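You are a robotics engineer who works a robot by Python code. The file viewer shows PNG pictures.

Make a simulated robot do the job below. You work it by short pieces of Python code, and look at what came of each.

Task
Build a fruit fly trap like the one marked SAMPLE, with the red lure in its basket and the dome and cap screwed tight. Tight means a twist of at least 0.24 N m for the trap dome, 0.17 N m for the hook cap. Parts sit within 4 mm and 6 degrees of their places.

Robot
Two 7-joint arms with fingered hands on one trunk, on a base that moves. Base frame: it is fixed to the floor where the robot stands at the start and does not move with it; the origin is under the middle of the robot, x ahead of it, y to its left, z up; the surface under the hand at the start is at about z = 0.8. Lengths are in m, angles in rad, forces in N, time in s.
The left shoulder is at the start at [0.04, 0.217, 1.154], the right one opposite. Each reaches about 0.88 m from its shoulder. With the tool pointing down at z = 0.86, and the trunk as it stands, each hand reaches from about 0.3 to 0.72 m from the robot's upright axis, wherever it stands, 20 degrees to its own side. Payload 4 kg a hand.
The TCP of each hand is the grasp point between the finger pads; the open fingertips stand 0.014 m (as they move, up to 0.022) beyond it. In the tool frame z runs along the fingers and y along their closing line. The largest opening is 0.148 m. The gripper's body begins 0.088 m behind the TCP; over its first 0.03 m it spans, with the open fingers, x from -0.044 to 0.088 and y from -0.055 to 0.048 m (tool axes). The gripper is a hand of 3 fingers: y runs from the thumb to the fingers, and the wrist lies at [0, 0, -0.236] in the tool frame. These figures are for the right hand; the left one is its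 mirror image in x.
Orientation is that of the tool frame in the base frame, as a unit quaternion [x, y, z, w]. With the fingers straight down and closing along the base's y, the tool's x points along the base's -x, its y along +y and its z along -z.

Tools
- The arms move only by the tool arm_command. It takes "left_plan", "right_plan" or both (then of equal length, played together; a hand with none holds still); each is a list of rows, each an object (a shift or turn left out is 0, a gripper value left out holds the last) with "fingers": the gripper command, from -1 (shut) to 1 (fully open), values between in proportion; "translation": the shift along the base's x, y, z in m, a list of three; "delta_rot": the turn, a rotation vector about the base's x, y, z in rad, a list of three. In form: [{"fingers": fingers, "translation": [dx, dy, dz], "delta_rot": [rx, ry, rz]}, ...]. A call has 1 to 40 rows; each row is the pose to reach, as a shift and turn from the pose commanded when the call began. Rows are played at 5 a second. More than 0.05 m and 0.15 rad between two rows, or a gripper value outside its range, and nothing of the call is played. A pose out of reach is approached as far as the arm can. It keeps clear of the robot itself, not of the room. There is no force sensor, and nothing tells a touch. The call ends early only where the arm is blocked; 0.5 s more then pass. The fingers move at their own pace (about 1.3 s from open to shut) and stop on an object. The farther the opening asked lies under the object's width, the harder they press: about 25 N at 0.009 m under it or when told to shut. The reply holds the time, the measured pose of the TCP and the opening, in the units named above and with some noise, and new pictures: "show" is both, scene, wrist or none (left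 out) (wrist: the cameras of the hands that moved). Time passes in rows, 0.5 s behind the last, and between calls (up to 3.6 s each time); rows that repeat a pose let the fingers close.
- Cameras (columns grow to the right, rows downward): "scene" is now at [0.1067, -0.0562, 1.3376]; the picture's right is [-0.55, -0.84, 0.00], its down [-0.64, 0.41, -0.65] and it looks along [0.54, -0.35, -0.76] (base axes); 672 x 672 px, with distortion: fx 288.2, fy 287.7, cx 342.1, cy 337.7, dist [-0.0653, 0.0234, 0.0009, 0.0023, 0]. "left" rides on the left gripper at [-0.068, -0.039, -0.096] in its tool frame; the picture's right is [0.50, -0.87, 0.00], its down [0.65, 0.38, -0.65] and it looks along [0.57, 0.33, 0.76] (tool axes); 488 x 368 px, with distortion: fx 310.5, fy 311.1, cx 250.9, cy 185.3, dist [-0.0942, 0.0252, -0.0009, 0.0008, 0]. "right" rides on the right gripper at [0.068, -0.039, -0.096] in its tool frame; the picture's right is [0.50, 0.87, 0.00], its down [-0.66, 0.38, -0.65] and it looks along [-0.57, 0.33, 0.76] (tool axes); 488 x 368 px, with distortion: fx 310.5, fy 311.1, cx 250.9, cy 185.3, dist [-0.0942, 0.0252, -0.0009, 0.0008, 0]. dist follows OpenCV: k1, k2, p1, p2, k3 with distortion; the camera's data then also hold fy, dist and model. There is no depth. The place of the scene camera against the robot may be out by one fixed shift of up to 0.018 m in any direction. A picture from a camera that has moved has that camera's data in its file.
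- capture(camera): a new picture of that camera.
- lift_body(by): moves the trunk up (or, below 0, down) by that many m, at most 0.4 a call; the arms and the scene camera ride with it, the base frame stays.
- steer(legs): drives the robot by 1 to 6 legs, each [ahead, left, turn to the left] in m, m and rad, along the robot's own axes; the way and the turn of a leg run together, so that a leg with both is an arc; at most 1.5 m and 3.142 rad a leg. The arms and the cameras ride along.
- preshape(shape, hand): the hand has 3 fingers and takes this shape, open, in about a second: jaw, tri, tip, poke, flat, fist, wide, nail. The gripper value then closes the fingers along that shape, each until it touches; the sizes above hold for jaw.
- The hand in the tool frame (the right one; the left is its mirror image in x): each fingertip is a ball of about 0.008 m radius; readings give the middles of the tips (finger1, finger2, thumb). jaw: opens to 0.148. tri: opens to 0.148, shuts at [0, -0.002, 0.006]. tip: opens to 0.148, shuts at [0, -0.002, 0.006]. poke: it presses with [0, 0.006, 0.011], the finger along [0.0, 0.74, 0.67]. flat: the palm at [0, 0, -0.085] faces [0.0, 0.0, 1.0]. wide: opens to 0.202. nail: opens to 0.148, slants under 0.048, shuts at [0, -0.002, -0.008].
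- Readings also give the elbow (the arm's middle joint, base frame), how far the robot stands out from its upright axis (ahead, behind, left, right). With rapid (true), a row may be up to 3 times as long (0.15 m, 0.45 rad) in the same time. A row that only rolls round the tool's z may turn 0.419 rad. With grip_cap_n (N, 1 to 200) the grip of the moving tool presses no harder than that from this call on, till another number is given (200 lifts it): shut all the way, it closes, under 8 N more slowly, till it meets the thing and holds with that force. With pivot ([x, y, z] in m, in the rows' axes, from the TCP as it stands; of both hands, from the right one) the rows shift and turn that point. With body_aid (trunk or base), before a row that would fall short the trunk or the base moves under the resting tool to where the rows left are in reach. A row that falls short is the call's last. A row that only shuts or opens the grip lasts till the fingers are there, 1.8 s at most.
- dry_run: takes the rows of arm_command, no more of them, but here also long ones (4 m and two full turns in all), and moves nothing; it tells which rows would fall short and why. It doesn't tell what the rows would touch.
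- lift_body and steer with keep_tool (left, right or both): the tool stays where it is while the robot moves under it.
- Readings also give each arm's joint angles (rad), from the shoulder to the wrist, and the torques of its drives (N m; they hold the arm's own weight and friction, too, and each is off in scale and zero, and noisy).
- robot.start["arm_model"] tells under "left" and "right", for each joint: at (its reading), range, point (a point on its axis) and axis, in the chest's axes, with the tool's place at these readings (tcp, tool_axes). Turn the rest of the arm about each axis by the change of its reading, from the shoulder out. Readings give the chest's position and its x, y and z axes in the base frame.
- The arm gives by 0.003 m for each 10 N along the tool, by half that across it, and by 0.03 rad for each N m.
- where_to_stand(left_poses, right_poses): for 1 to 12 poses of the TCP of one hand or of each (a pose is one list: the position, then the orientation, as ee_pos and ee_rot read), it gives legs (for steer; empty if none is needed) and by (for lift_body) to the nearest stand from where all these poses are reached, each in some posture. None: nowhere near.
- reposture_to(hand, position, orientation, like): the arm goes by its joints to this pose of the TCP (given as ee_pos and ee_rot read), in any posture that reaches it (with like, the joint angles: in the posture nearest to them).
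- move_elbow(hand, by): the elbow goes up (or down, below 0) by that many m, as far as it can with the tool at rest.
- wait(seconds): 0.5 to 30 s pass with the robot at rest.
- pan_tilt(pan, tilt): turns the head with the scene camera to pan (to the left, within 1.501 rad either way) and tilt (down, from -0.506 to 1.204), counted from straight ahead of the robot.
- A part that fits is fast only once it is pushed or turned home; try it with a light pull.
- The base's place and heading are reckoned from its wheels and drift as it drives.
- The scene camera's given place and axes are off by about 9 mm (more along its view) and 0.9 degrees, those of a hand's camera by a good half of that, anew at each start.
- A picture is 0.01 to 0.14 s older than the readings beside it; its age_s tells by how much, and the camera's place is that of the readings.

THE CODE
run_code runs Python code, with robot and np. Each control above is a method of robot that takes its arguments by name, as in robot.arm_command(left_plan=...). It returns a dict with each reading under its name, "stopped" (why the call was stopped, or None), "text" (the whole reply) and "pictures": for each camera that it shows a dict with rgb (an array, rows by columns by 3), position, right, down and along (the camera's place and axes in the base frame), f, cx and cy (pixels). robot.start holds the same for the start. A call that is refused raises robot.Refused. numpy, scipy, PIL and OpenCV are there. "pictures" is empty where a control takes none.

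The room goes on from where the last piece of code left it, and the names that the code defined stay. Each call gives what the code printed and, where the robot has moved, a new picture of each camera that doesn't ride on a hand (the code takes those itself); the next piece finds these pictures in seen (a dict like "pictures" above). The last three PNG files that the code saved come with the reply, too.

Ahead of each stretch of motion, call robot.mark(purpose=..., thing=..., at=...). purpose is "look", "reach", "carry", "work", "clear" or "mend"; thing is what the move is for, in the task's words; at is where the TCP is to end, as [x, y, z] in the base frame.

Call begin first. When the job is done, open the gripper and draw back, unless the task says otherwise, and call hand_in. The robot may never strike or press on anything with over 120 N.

Request:
begin()

```text
The code runs in /workdir/runs/start0.
time: 0.0
left_ee_pos: [0.4475, -0.0699, 1.1475]
left_ee_rot: [0.0, 1.0, 0.001, -0.001]
left_gripper_width: 0.1478
left_shape: jaw
left_fingertips: [[-0.0715, 0.0409, 0.0064], [0.0707, 0.041, 0.0062], [-0.0001, -0.0816, 0.0053]]
left_joint angles: [2.103, 0.019, -1.587, 1.337, -1.754, 2.073, -0.93]
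left_joint torques: [15.97, 3.64, 4.79, -3.4, 0.02, -0.02, 0.03]
left_elbow: [0.3551, 0.1943, 1.3415]
right_ee_pos: [0.3444, -0.4801, 1.1009]
right_ee_rot: [0.0, 1.0, 0.001, -0.001]
right_gripper_width: 0.1477
right_shape: jaw
right_fingertips: [[0.0712, 0.0413, 0.006], [-0.0716, 0.0411, 0.0061], [-0.0001, -0.0818, 0.006]]
right_joint angles: [0.007, 2.334, -0.155, 1.854, -1.286, 1.508, 1.236]
right_joint torques: [5.96, 14.5, 4.17, -2.6, -0.05, 0.11, -0.16]
right_elbow: [0.0683, -0.4843, 1.4016]
trunk travel left (down, up): [-0.325, 0.181]
robot x, y, heading: [-0.0033, -0.0036, 0.002]
stands out: [0.542, 0.276, 0.276, 0.571]
chest position: [0.0051, -0.0007, 1.1531]
chest axes: [[1.0, 0.0, -0.0036], [0.0, 1.0, 0.0022], [0.0036, -0.0022, 1.0]]
head pan, tilt: [-0.576, 0.86]
at 0 s; pictures: scene
```

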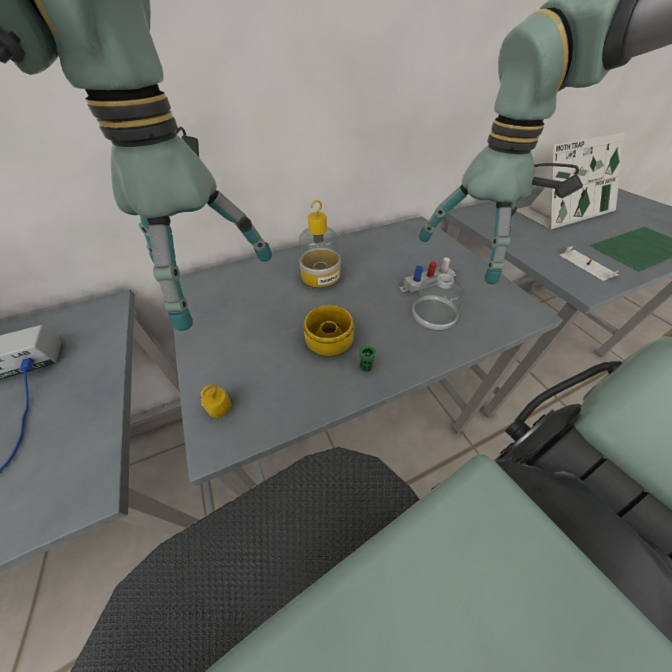

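```python
from PIL import Image
import cv2, json
s=robot.start
print(s.keys())
print(s['pictures'].keys())
print({k:v for k,v in s['pictures']['scene'].items() if k!='rgb'})
print(s['arm_model'])
im=s['pictures']['scene']['rgb']
def crop(im,x0,y0,x1,y1,sc,name):
    c=Image.fromarray(im[y0:y1,x0:x1]).resize(((x1-x0)*sc,(y1-y0)*sc),Image.BICUBIC); c.save(name)
crop(im,180,180,500,440,4,'a.png')
L=robot.capture(camera='left');R=robot.capture(camera='right')
print(L.keys())
for n,p in (('left',L),('right',R)):
    P=p['pictures'][n]
    print({k:v for k,v in P.items() if k!='rgb'})
    crop(P['rgb'],0,0,488,368,2,n+'.png')
```

```text
dict_keys(['stopped', 'text', 'time', 'left_ee_pos', 'left_ee_rot', 'left_gripper_width', 'left_shape', 'left_fingertips', 'left_joint angles', 'left_joint torques', 'left_elbow', 'right_ee_pos', 'right_ee_rot', 'right_gripper_width', 'right_shape', 'right_fingertips', 'right_joint angles', 'right_joint torques', 'right_elbow', 'trunk travel left (down, up)', 'robot x, y, heading', 'stands out', 'chest position', 'chest axes', 'head pan, tilt', 'pictures', 'arm_model'])
dict_keys(['scene', 'right', 'left'])
{'position': array([ 0.1067, -0.0562,  1.3376]), 'right': array([-5.451e-01, -8.383e-01,  1.000e-04]), 'down': array([-0.6381,  0.4148, -0.6487]), 'along': array([ 0.5437, -0.3537, -0.7611]), 'f': 288.2, 'cx': 342.1, 'cy': 337.7, 'fy': 287.7, 'dist': array([-0.0653,  0.0234,  0.0009,  0.0023,  0.    ]), 'model': 'radial', 'age_s': 0.042}
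{'left': {'at': [2.10312, 0.0192, -1.58738, 1.33657, -1.75458, 2.07415, -0.93009], 'range': [[-1.15192, 2.96706], [-0.40143, 2.56563], [-2.56563, 2.56563], [0.03491, 2.51327], [-2.86234, 2.86234], [-2.86234, 2.86234], [-3.00197, 3.00197]], 'point': [[0.0359, 0.1489, 0.0006], [0.0359, 0.219, 0.0005], [0.1301, 0.2213, 0.0564], [0.3506, 0.1964, 0.1868], [0.3954, 0.1179, 0.2121], [0.4377, -0.0649, 0.2341], [0.4381, -0.065, 0.1791]], 'axis': [[0.0, -1.0, 0.0022], [-0.5106, 0.0019, 0.8598], [-0.8597, -0.0202, -0.5105], [0.5103, 0.0147, -0.8599], [-0.2237, 0.9677, -0.1162], [0.5143, 0.696, 0.5011], [-0.0064, 0.0033, 1.0]], 'slides': [False, False, False, False, False, False, False], 'tcp': [0.4392, -0.0656, -0.0016], 'tool_axes': [[-1.0, -0.0002, -0.0064], [-0.0002, 1.0, -0.0033], [0.0064, -0.0033, -1.0]]}, 'right': {'at': [0.00716, 2.3342, -0.15586, 1.85424, -1.28578, 1.50866, 1.23604], 'range': [[-1.15192, 2.96706], [-0.40143, 2.56563], [-2.56563, 2.56563], [0.03491, 2.51327], [-2.86234, 2.86234], [-2.86234, 2.86234], [-3.00197, 3.00197]], 'point': [[0.0359, -0.1439, 0.0013], [0.0359, -0.2141, 0.0014], [0.0351, -0.2931, 0.0773], [0.0629, -0.4806, 0.2514], [0.1556, -0.4936, 0.2447], [0.3353, -0.475, 0.1897], [0.3357, -0.4752, 0.1347]], 'axis': [[0.0, -1.0, 0.0022], [-0.9999, 0.0, -0.0108], [-0.0075, -0.721, 0.6929], [0.1475, 0.6845, 0.7139], [0.9517, 0.0984, -0.291], [0.288, 0.8161, -0.501], [0.0064, -0.0032, -1.0]], 'slides': [False, False, False, False, False, False, False], 'tcp': [0.3368, -0.4758, -0.0459], 'tool_axes': [[-1.0, 0.0003, -0.0064], [0.0003, 1.0, -0.0032], [0.0064, -0.0032, -1.0]]}}
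dict_keys(['stopped', 'text', 'taken', 'pictures'])
{'position': array([ 0.5148, -0.111 ,  1.2435]), 'right': array([-0.501 , -0.8654, -0.0009]), 'down': array([-0.6548,  0.3785,  0.6542]), 'along': array([-0.5659,  0.3283, -0.7563]), 'f': 310.5, 'cx': 250.9, 'cy': 185.3, 'fy': 311.1, 'dist': array([-0.0942,  0.0252, -0.0009,  0.0008,  0.    ]), 'model': 'radial', 'age_s': 0.039}
{'position': array([ 0.2766, -0.5189,  1.1992]), 'right': array([-0.5   ,  0.866 ,  0.0019]), 'down': array([0.6557, 0.3771, 0.6541]), 'along': array([ 0.5657,  0.3283, -0.7563]), 'f': 310.5, 'cx': 250.9, 'cy': 185.3, 'fy': 311.1, 'dist': array([-0.0942,  0.0252, -0.0009,  0.0008,  0.    ]), 'model': 'radial', 'age_s': 0.016}
at 0 s; pictures: a.png, left.png, right.png
```

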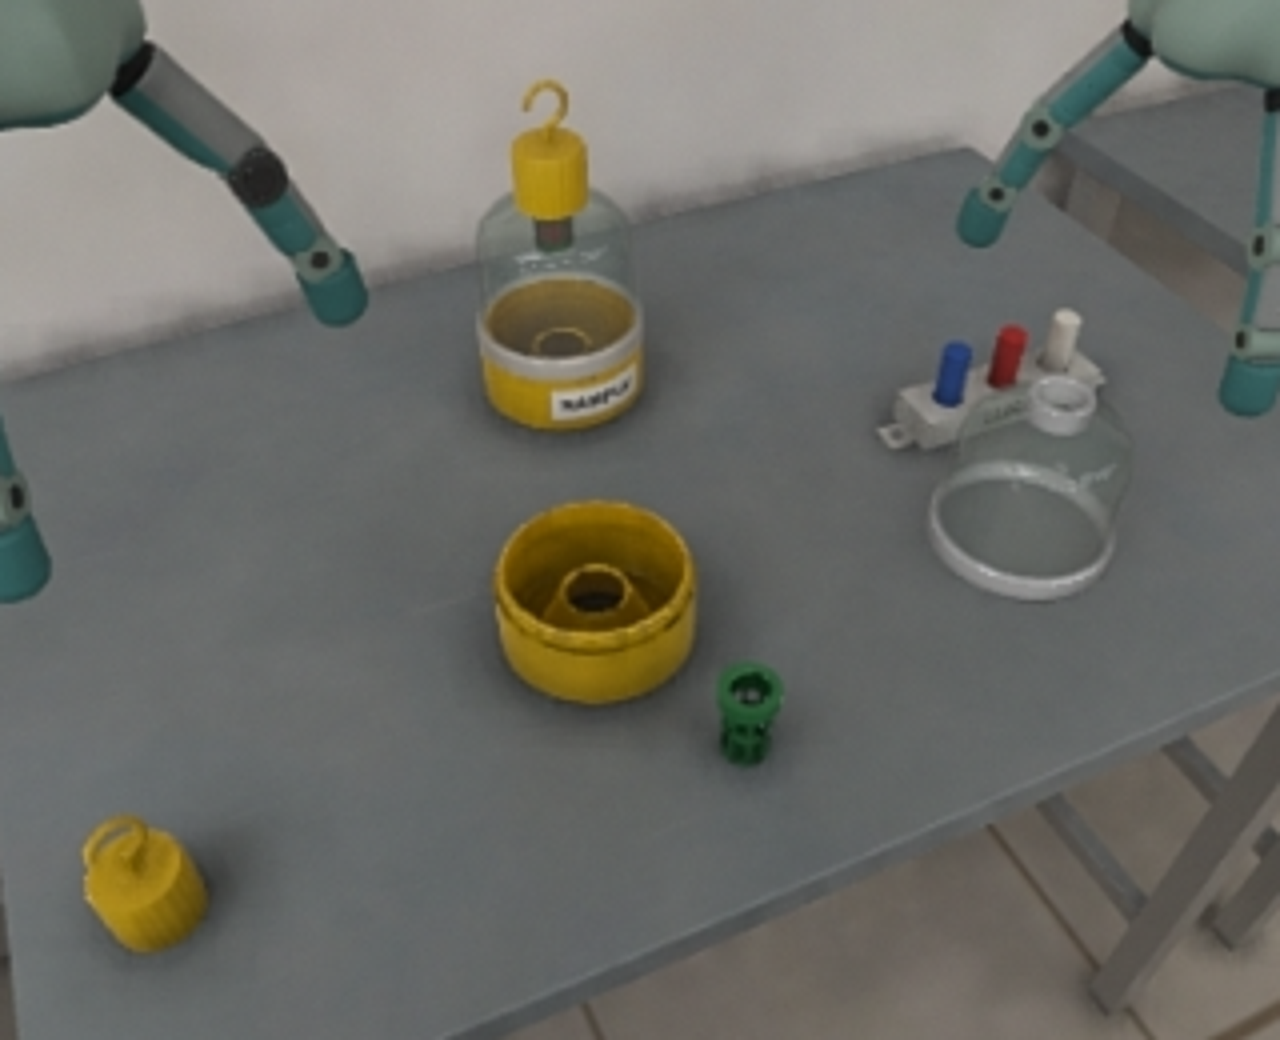

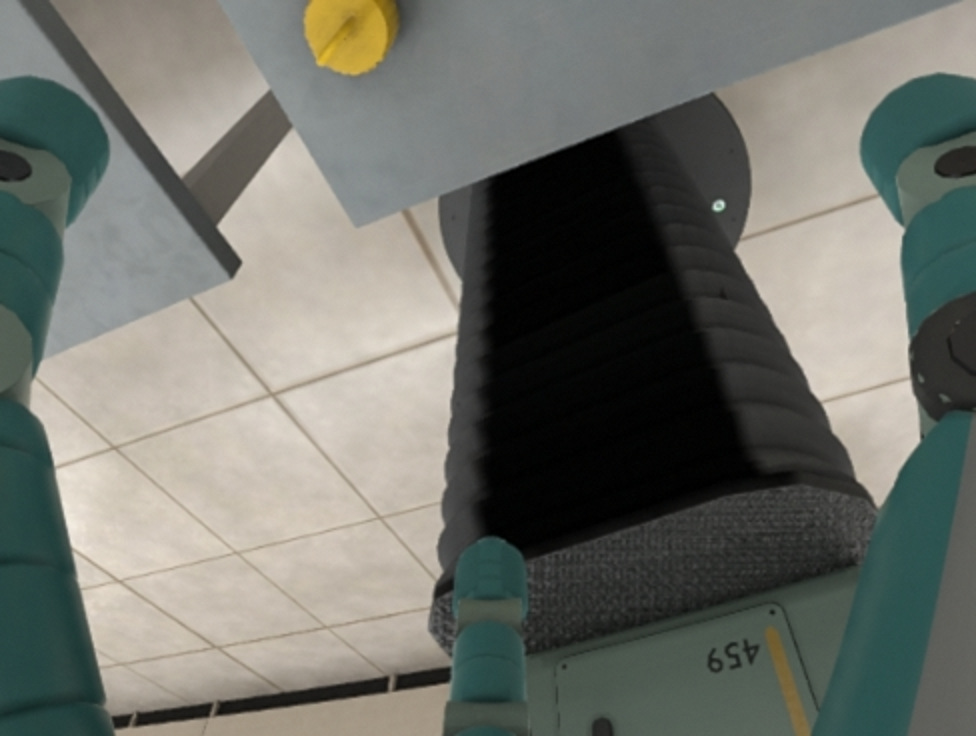

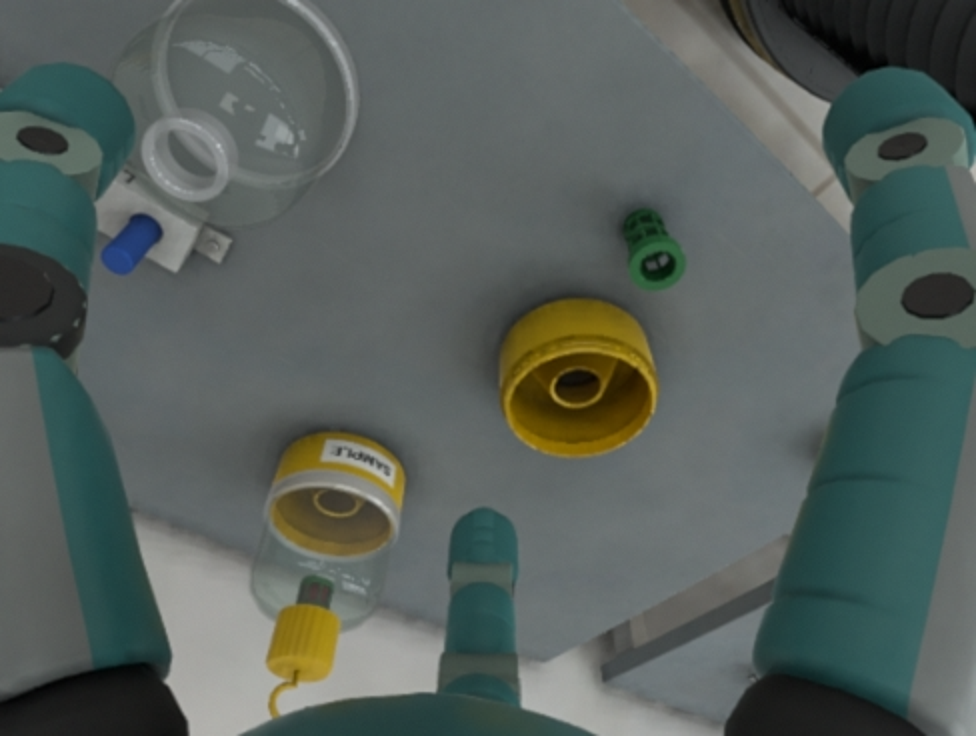

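```python
from scipy.spatial.transform import Rotation as Rot
from PIL import ImageDraw
def cap(cam,n=4):
    ims=[];P=None
    for i in range(n):
        P=robot.capture(camera=cam)['pictures'][cam]; ims.append(P['rgb'].astype(float))
    P=dict(P); P['rgb']=np.clip(np.mean(ims,0),0,255).astype(np.uint8); return P
def KM(P): return np.array([[P['f'],0,P['cx']],[0,P['fy'],P['cy']],[0,0,1.]])
def RM(P): return np.array([P['right'],P['down'],P['along']],float)
def proj(P,X):
    X=np.atleast_2d(np.array(X,float)); c=(X-P['position'])@RM(P).T
    uv,_=cv2.projectPoints(c,np.zeros(3),np.zeros(3),KM(P),np.array(P['dist'],float)); return uv.reshape(-1,2)
def ray(P,uv):
    n=cv2.undistortPointsIter(np.array([[uv]],float),KM(P),np.array(P['dist'],float),None,None,(3,50,1e-9)).ravel()
    d=RM(P).T@np.array([n[0],n[1],1]); return d/np.linalg.norm(d)
def onz(P,uv,z):
    d=ray(P,uv); return P['position']+d*(z-P['position'][2])/d[2]
def tri(*obs):
    A=np.zeros((3,3));b=np.zeros(3)
    for P,uv in obs:
        d=ray(P,uv);M=np.eye(3)-np.outer(d,d);A+=M;b+=M@P['position']
    X=np.linalg.solve(A,b)
    return X,[np.round(proj(P,X)[0]-uv,1) for P,uv in obs]
def zoom(P,x0,y0,x1,y1,sc,name,pts=None,grid=10,curves=None,gain=1.0):
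    im=P['rgb']
    c=Image.fromarray(np.clip(im[y0:y1,x0:x1]*gain,0,255).astype(np.uint8)).resize(((x1-x0)*sc,(y1-y0)*sc),Image.BICUBIC)
    d=ImageDraw.Draw(c)
    f=lambda u,v:((u-x0+.5)*sc,(v-y0+.5)*sc)
    if grid:
        for x in range((x0//grid+1)*grid,x1,grid):
            X=f(x,0)[0]; d.line([(X,0),(X,8)],fill=(255,0,0)); d.text((X+2,8),str(x),fill=(255,0,0))
        for y in range((y0//grid+1)*grid,y1,grid):
            Y=f(0,y)[1]; d.line([(0,Y),(8,Y)],fill=(255,0,0)); d.text((10,Y-4),str(y),fill=(255,0,0))
    if pts is not None:
        for u,v in pts:
            X,Y=f(u,v); d.line([(X-5,Y),(X+5,Y)],fill=(255,0,255)); d.line([(X,Y-5),(X,Y+5)],fill=(255,0,255))
    if curves is not None:
        for cu in curves:
            for u,v in cu:
                X,Y=f(u,v); d.ellipse([X-1,Y-1,X+1,Y+1],fill=(255,0,255))
    c.save(name)
S0=cap('scene',8);R0=cap('right',8);L0=cap('left',8)
zoom(S0,285,190,395,385,6,'a.png')
zoom(S0,390,245,480,340,12,'b.png')
zoom(R0,110,90,360,368,4,'c.png')
```

```text
at 0 s; pictures: a.png, b.png, c.png
```

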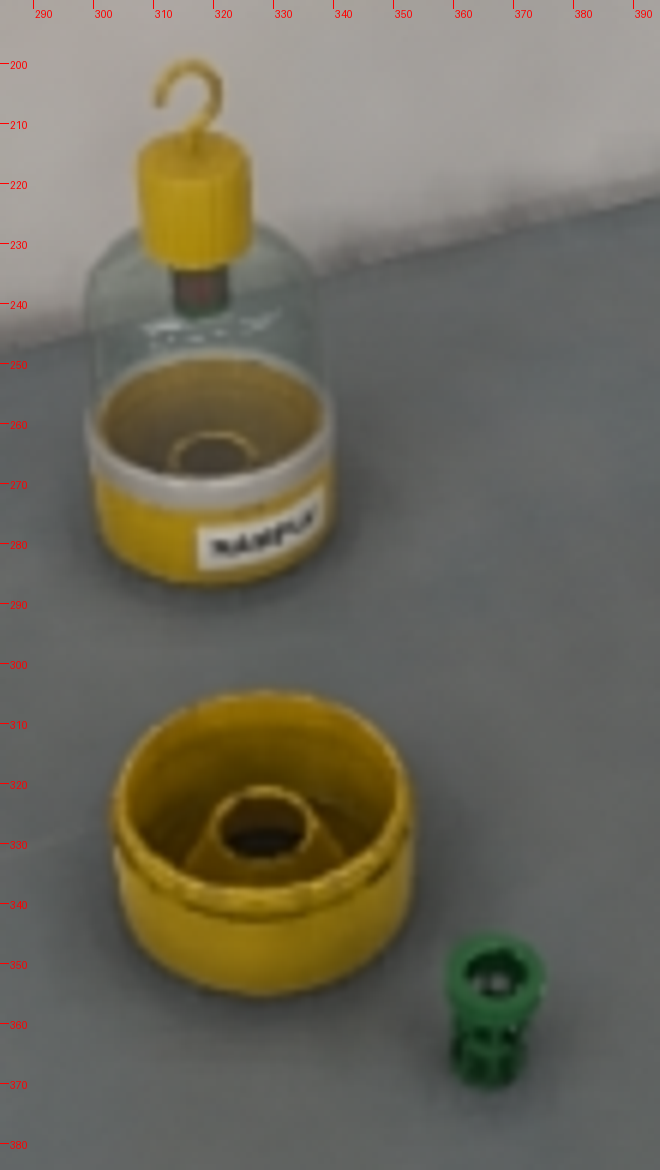

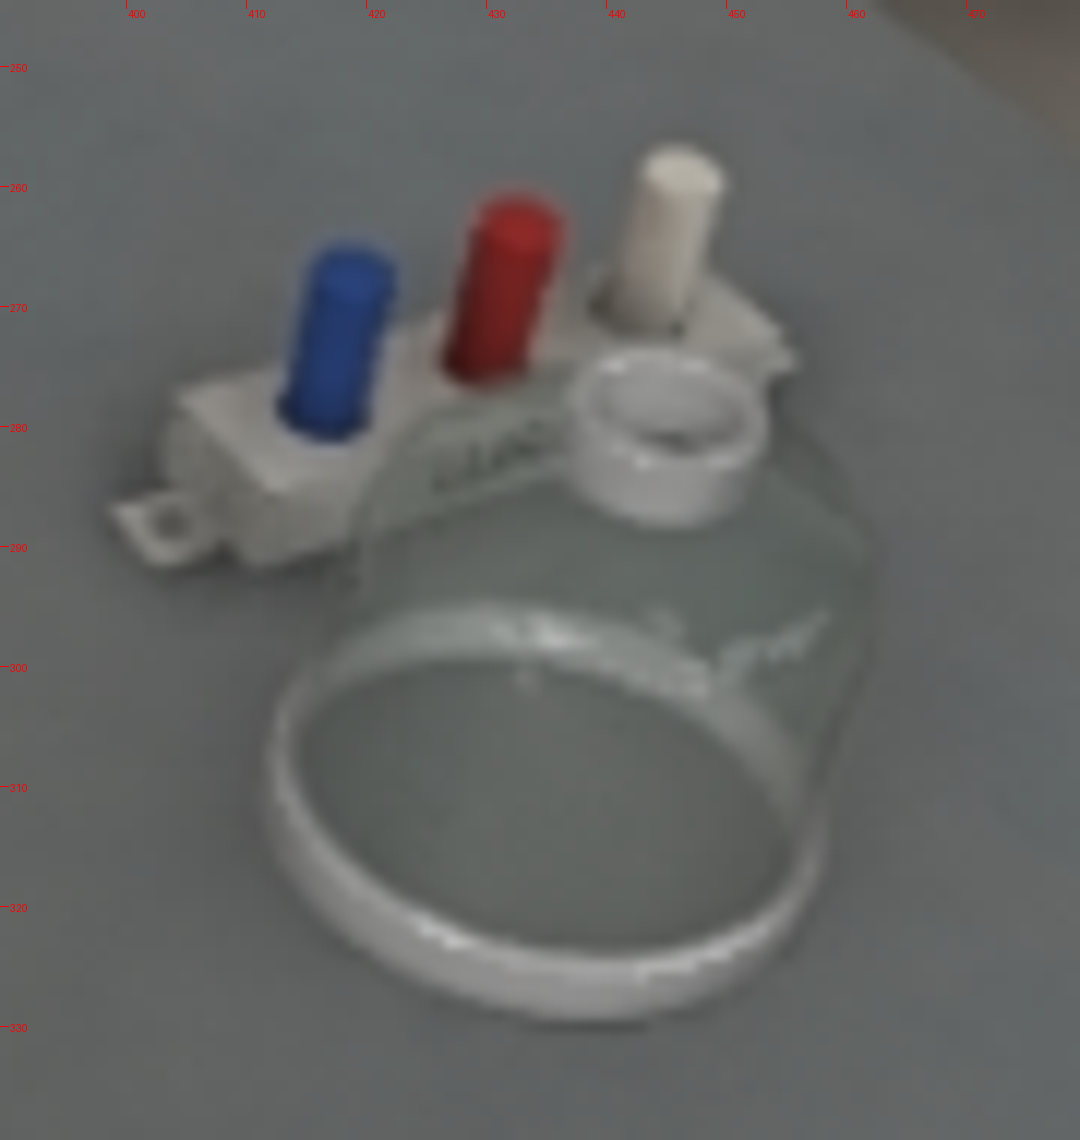

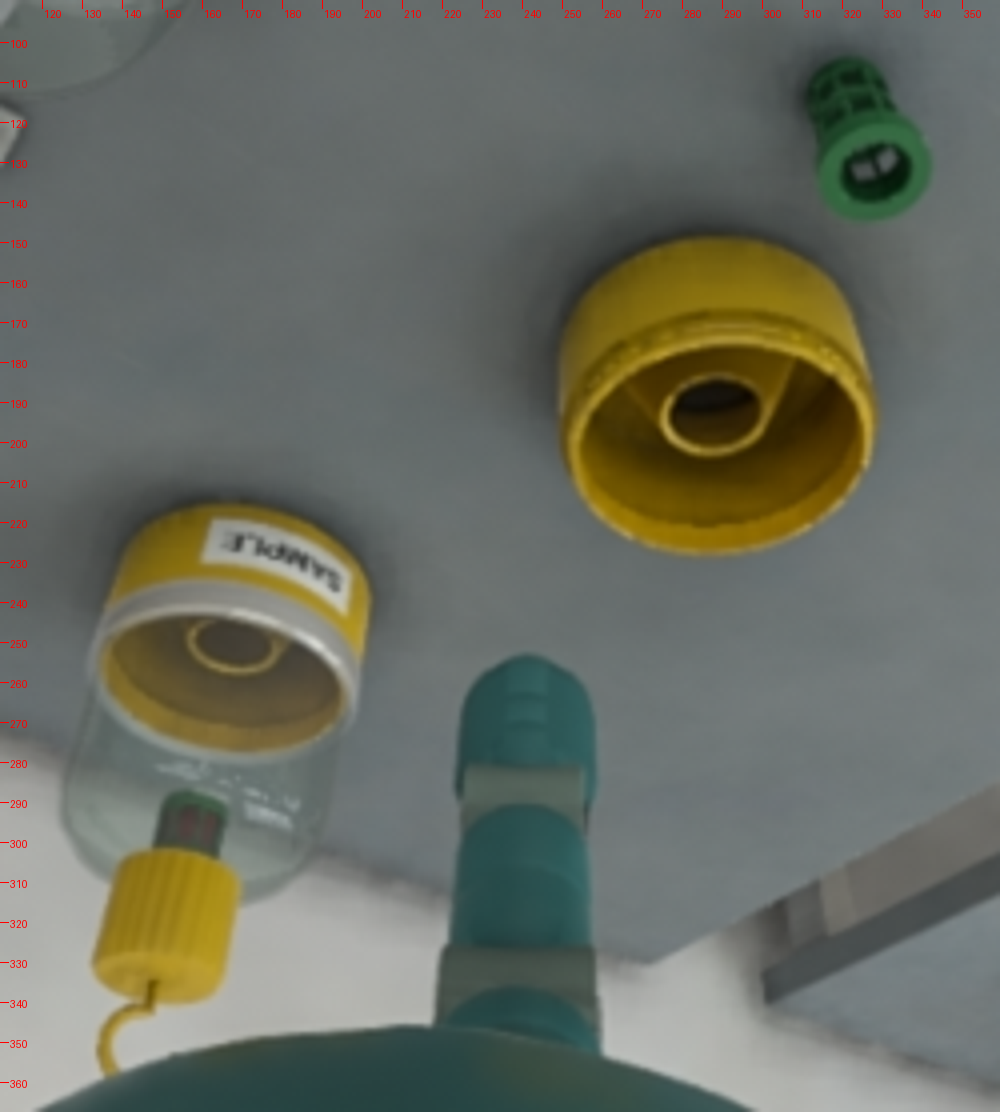

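```python
np.set_printoptions(precision=4,suppress=True,linewidth=160)
print('basket top',tri((S0,(366.8,352.2)),(R0,(328,131.5))))
print('base cone',tri((S0,(328.3,326.5)),(R0,(287.8,193))))
print('sample cone',tri((S0,(320,266)),(R0,(168,249))))
print('sample cap top',tri((S0,(316.7,215.5)),(R0,(148,334))))
print('neck top',tri((S0,(445,278.6)),(R0,(92.5,79))))
print('blue top',tri((S0,(418.8,267.2)),(R0,(59.5,129))))
print('rack screw',tri((S0,(403.6,288)),(R0,(106,122))))
print('table corner FL',tri((S0,(190,481.5)),(L0,(178,113))))
print('table corner BL',tri((S0,(171,277)),(R0,(272,330))))
zoom(R0,30,0,190,150,7,'a.png')
zoom(S0,190,375,245,430,16,'b.png')
zoom(L0,140,0,215,50,12,'c.png')
```

```text
basket top (array([ 0.4108, -0.3163,  0.8278]), [array([-1.4, -1.7]), array([ 1.2, -3.4])])
base cone (array([ 0.5398, -0.2925,  0.8135]), [array([-1.5, -2.6]), array([ 1.5, -4.3])])
sample cone (array([ 0.7867, -0.4116,  0.8063]), [array([-1. , -3.5]), array([ 2.3, -5.2])])
sample cap top (array([ 0.7819, -0.4115,  0.978 ]), [array([-0.5, -5.4]), array([ 4.2, -8.3])])
neck top (array([ 0.4666, -0.605 ,  0.8758]), [array([-1.2, -1.5]), array([ 1. , -4.6])])
blue top (array([ 0.5932, -0.645 ,  0.8224]), [array([-1.1, -2.2]), array([ 1.9, -5. ])])
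rack screw (array([ 0.5965, -0.5999,  0.7588]), [array([-1.2, -2.1]), array([ 1.5, -4.5])])
table corner FL (array([0.3667, 0.1082, 0.7856]), [array([-2.6,  0.5]), array([ 2.5, -1.1])])
table corner BL (array([1.0459, 0.0051, 0.7785]), [array([-1.4, -3.8]), array([ 1.4, -4.1])])
at 0 s; pictures: a.png, b.png, c.png
```

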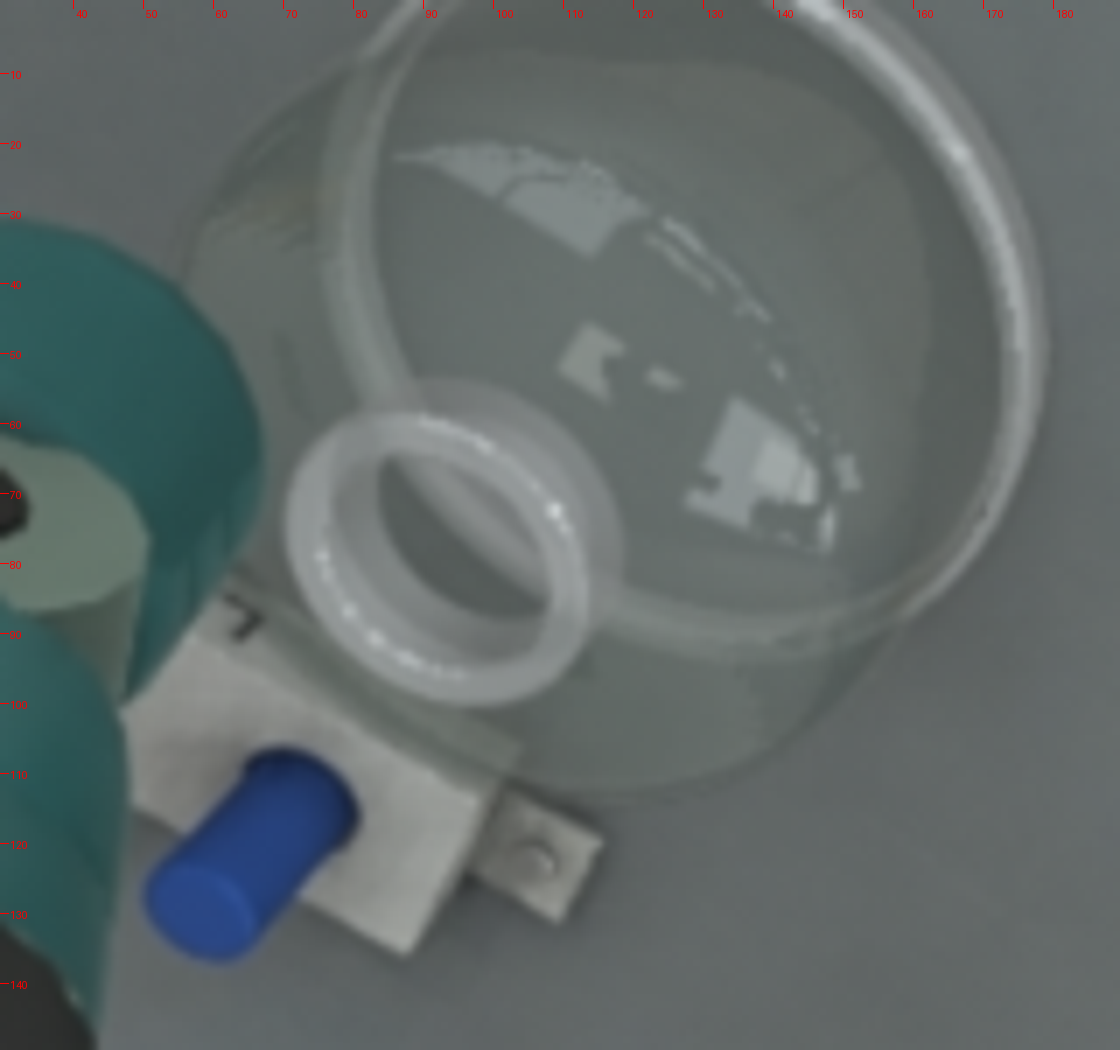

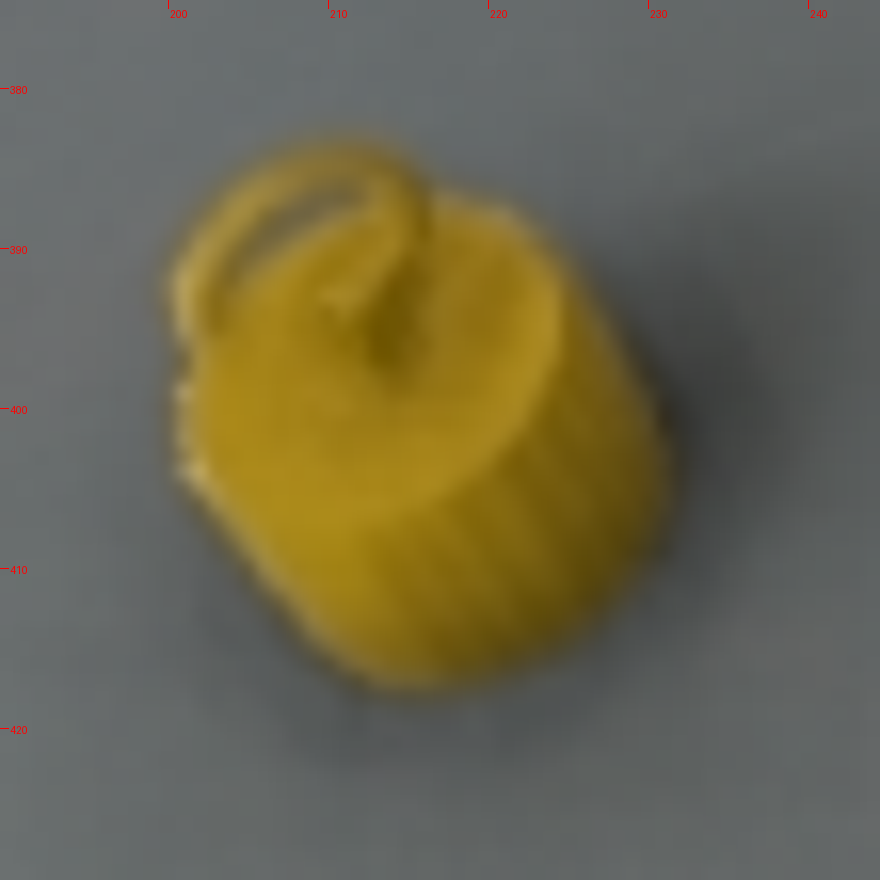

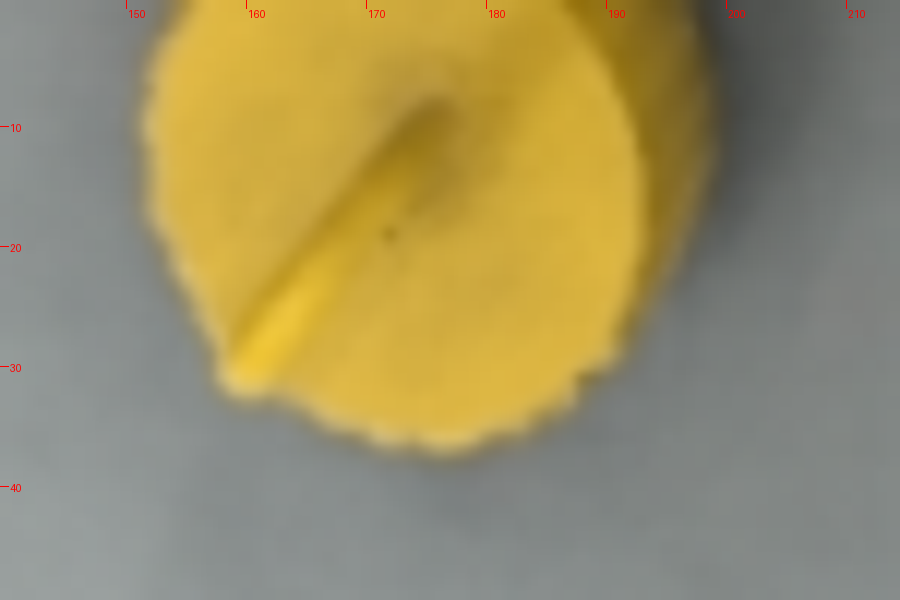

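```python
def pose(r,h):
    return np.array(r[h+'_ee_pos'],float), Rot.from_quat(r[h+'_ee_rot']).as_matrix()
def tipsW(r,h):
    p,R=pose(r,h); return p+np.array(r[h+'_fingertips'])@R.T
def ballcurve(P,c,rad,n=40):
    d=c-P['position'];D=np.linalg.norm(d);d/=D
    a=np.cross(d,[0.3,0.2,1]);a/=np.linalg.norm(a);b=np.cross(d,a)
    t=np.linspace(0,2*np.pi,n,endpoint=False); rr=rad*np.sqrt(1-(rad/D)**2)
    return proj(P,c-d*rad**2/D+rr*(np.outer(np.cos(t),a)+np.outer(np.sin(t),b)))
def circ(c,r,n=60):
    t=np.linspace(0,2*np.pi,n,endpoint=False); return np.c_[c[0]+r*np.cos(t),c[1]+r*np.sin(t),np.full(n,c[2])]
tl=tipsW(s,'left');tr=tipsW(s,'right')
zoom(S0,130,190,290,345,6,'a.png',curves=[ballcurve(S0,c,.008,24) for c in tl])
zoom(S0,400,170,530,295,8,'b.png',curves=[ballcurve(S0,c,.008,24) for c in tr])
zoom(R0,0,0,488,368,3,'c.png',curves=[ballcurve(R0,c,.008) for c in tr],grid=20)
print(s['text'])
```

```text
time: 0.0
left_ee_pos: [0.4475, -0.0699, 1.1475]
left_ee_rot: [0.0, 1.0, 0.001, -0.001]
left_gripper_width: 0.1478
left_shape: jaw
left_fingertips: [[-0.0715, 0.0409, 0.0064], [0.0707, 0.041, 0.0062], [-0.0001, -0.0816, 0.0053]]
left_joint angles: [2.103, 0.019, -1.587, 1.337, -1.754, 2.073, -0.93]
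left_joint torques: [15.97, 3.64, 4.79, -3.4, 0.02, -0.02, 0.03]
left_elbow: [0.3551, 0.1943, 1.3415]
right_ee_pos: [0.3444, -0.4801, 1.1009]
right_ee_rot: [0.0, 1.0, 0.001, -0.001]
right_gripper_width: 0.1477
right_shape: jaw
right_fingertips: [[0.0712, 0.0413, 0.006], [-0.0716, 0.0411, 0.0061], [-0.0001, -0.0818, 0.006]]
right_joint angles: [0.007, 2.334, -0.155, 1.854, -1.286, 1.508, 1.236]
right_joint torques: [5.96, 14.5, 4.17, -2.6, -0.05, 0.11, -0.16]
right_elbow: [0.0683, -0.4843, 1.4016]
trunk travel left (down, up): [-0.325, 0.181]
robot x, y, heading: [-0.0033, -0.0036, 0.002]
stands out: [0.542, 0.276, 0.276, 0.571]
chest position: [0.0051, -0.0007, 1.1531]
chest axes: [[1.0, 0.0, -0.0036], [0.0, 1.0, 0.0022], [0.0036, -0.0022, 1.0]]
head pan, tilt: [-0.576, 0.86]
at 0 s; pictures: a.png, b.png, c.png
```

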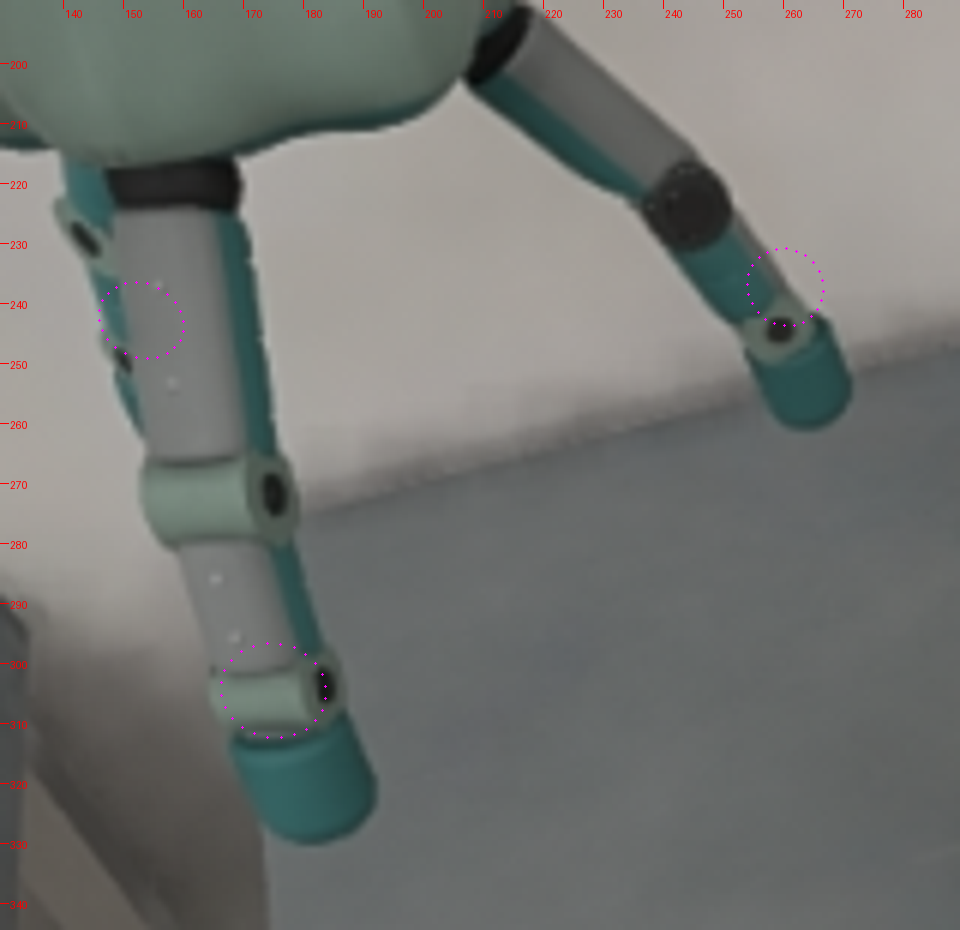

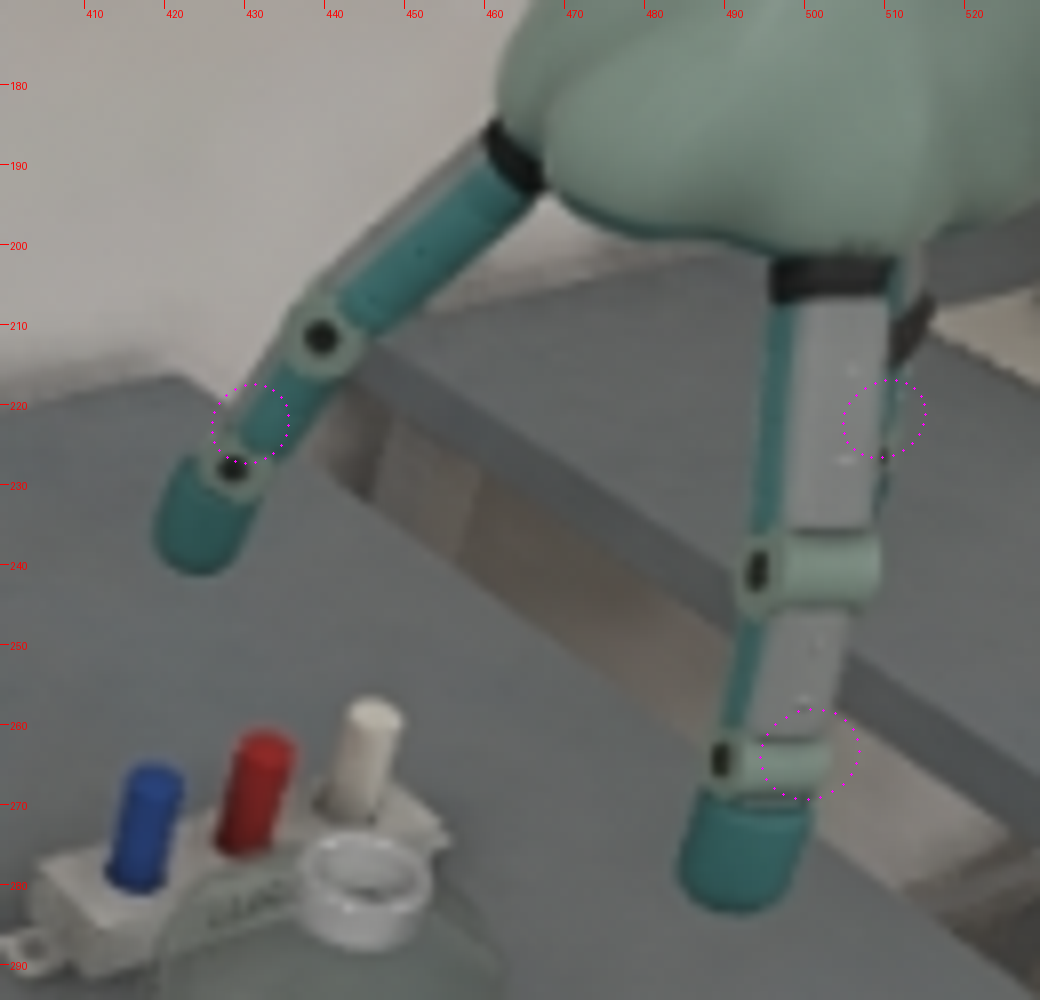

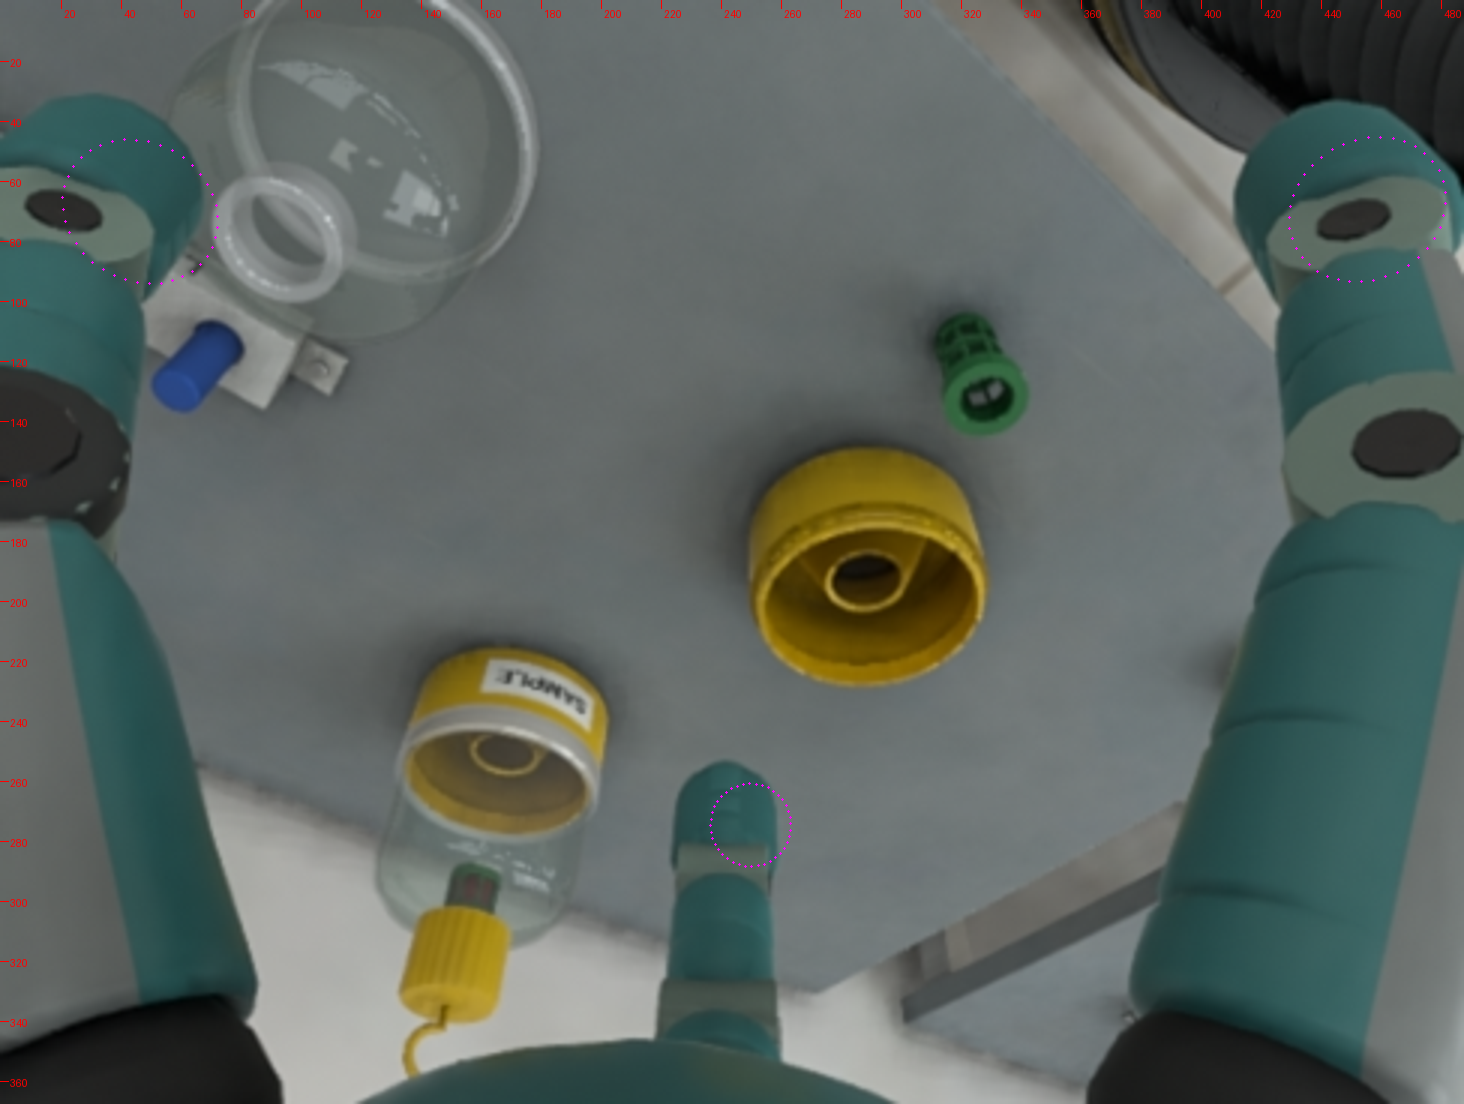

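```python
from scipy.optimize import least_squares
CAL={'scene':np.zeros(6),'left':np.zeros(6),'right':np.zeros(6)}
def cor(P,cam,c=None):
    c=CAL[cam] if c is None else c
    Q=dict(P);M=RM(P).T; U,_,Vt=np.linalg.svd(M);M=U@Vt
    Q['position']=P['position']+M@c[:3]; M2=M@Rot.from_rotvec(c[3:]).as_matrix()
    Q['right'],Q['down'],Q['along']=M2.T; return Q
views={'S':(S0,'scene'),'R':(R0,'right'),'L':(L0,'left')}
pts={'basket':{'S':(366.8,352.2),'R':(328,131.5)},'cone':{'S':(328.3,326.5),'R':(287.8,193)},'scone':{'S':(320,266),'R':(168,249)},
'scap':{'S':(316.7,215.5),'R':(148,334)},'neck':{'S':(445,278.6),'R':(92,79.3)},'blue':{'S':(418.8,267.2),'R':(58.3,129.5)},'screw':{'S':(403.6,288),'R':(106,122)},
'FL':{'S':(190,481.5),'L':(178,113)},'BL':{'S':(171,277),'R':(272,330)},'cap':{'S':(212.7,396.8),'L':(172.3,13.5)},'T2':{'S':(128,514),'L':(120.5,131)},'T2b':{'S':(131,290),'R':(300,333)}}
known=[('S',tl[0] if tl[0][0]<tl[1][0] else tl[1],(181,320)),('S',tl[2],(263.5,253.5)),('S',tr[1],(424,235)),('S',tr[2],(491.5,276.5)),
('R',tr[2],(33,60)),('R',tr[0],(448,62)),('R',tr[1],(241.3,270))]
print(proj(S0,tl),proj(S0,tr),proj(L0,tl))
zoom(L0,0,0,488,368,3,'c.png',curves=[ballcurve(L0,c,.008) for c in tl],grid=20)
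zoom(S0,100,180,672,540,2,'a.png',grid=20)
```

```text
[[153.1447 242.9642]
 [175.2115 304.6316]
 [260.4392 237.4254]] [[500.6938 263.8072]
 [430.7981 222.5168]
 [510.0207 221.9039]] [[ 40.4159  73.1108]
 [247.8413 277.9158]
 [451.9816  74.8416]]
at 0 s; pictures: c.png, a.png
```

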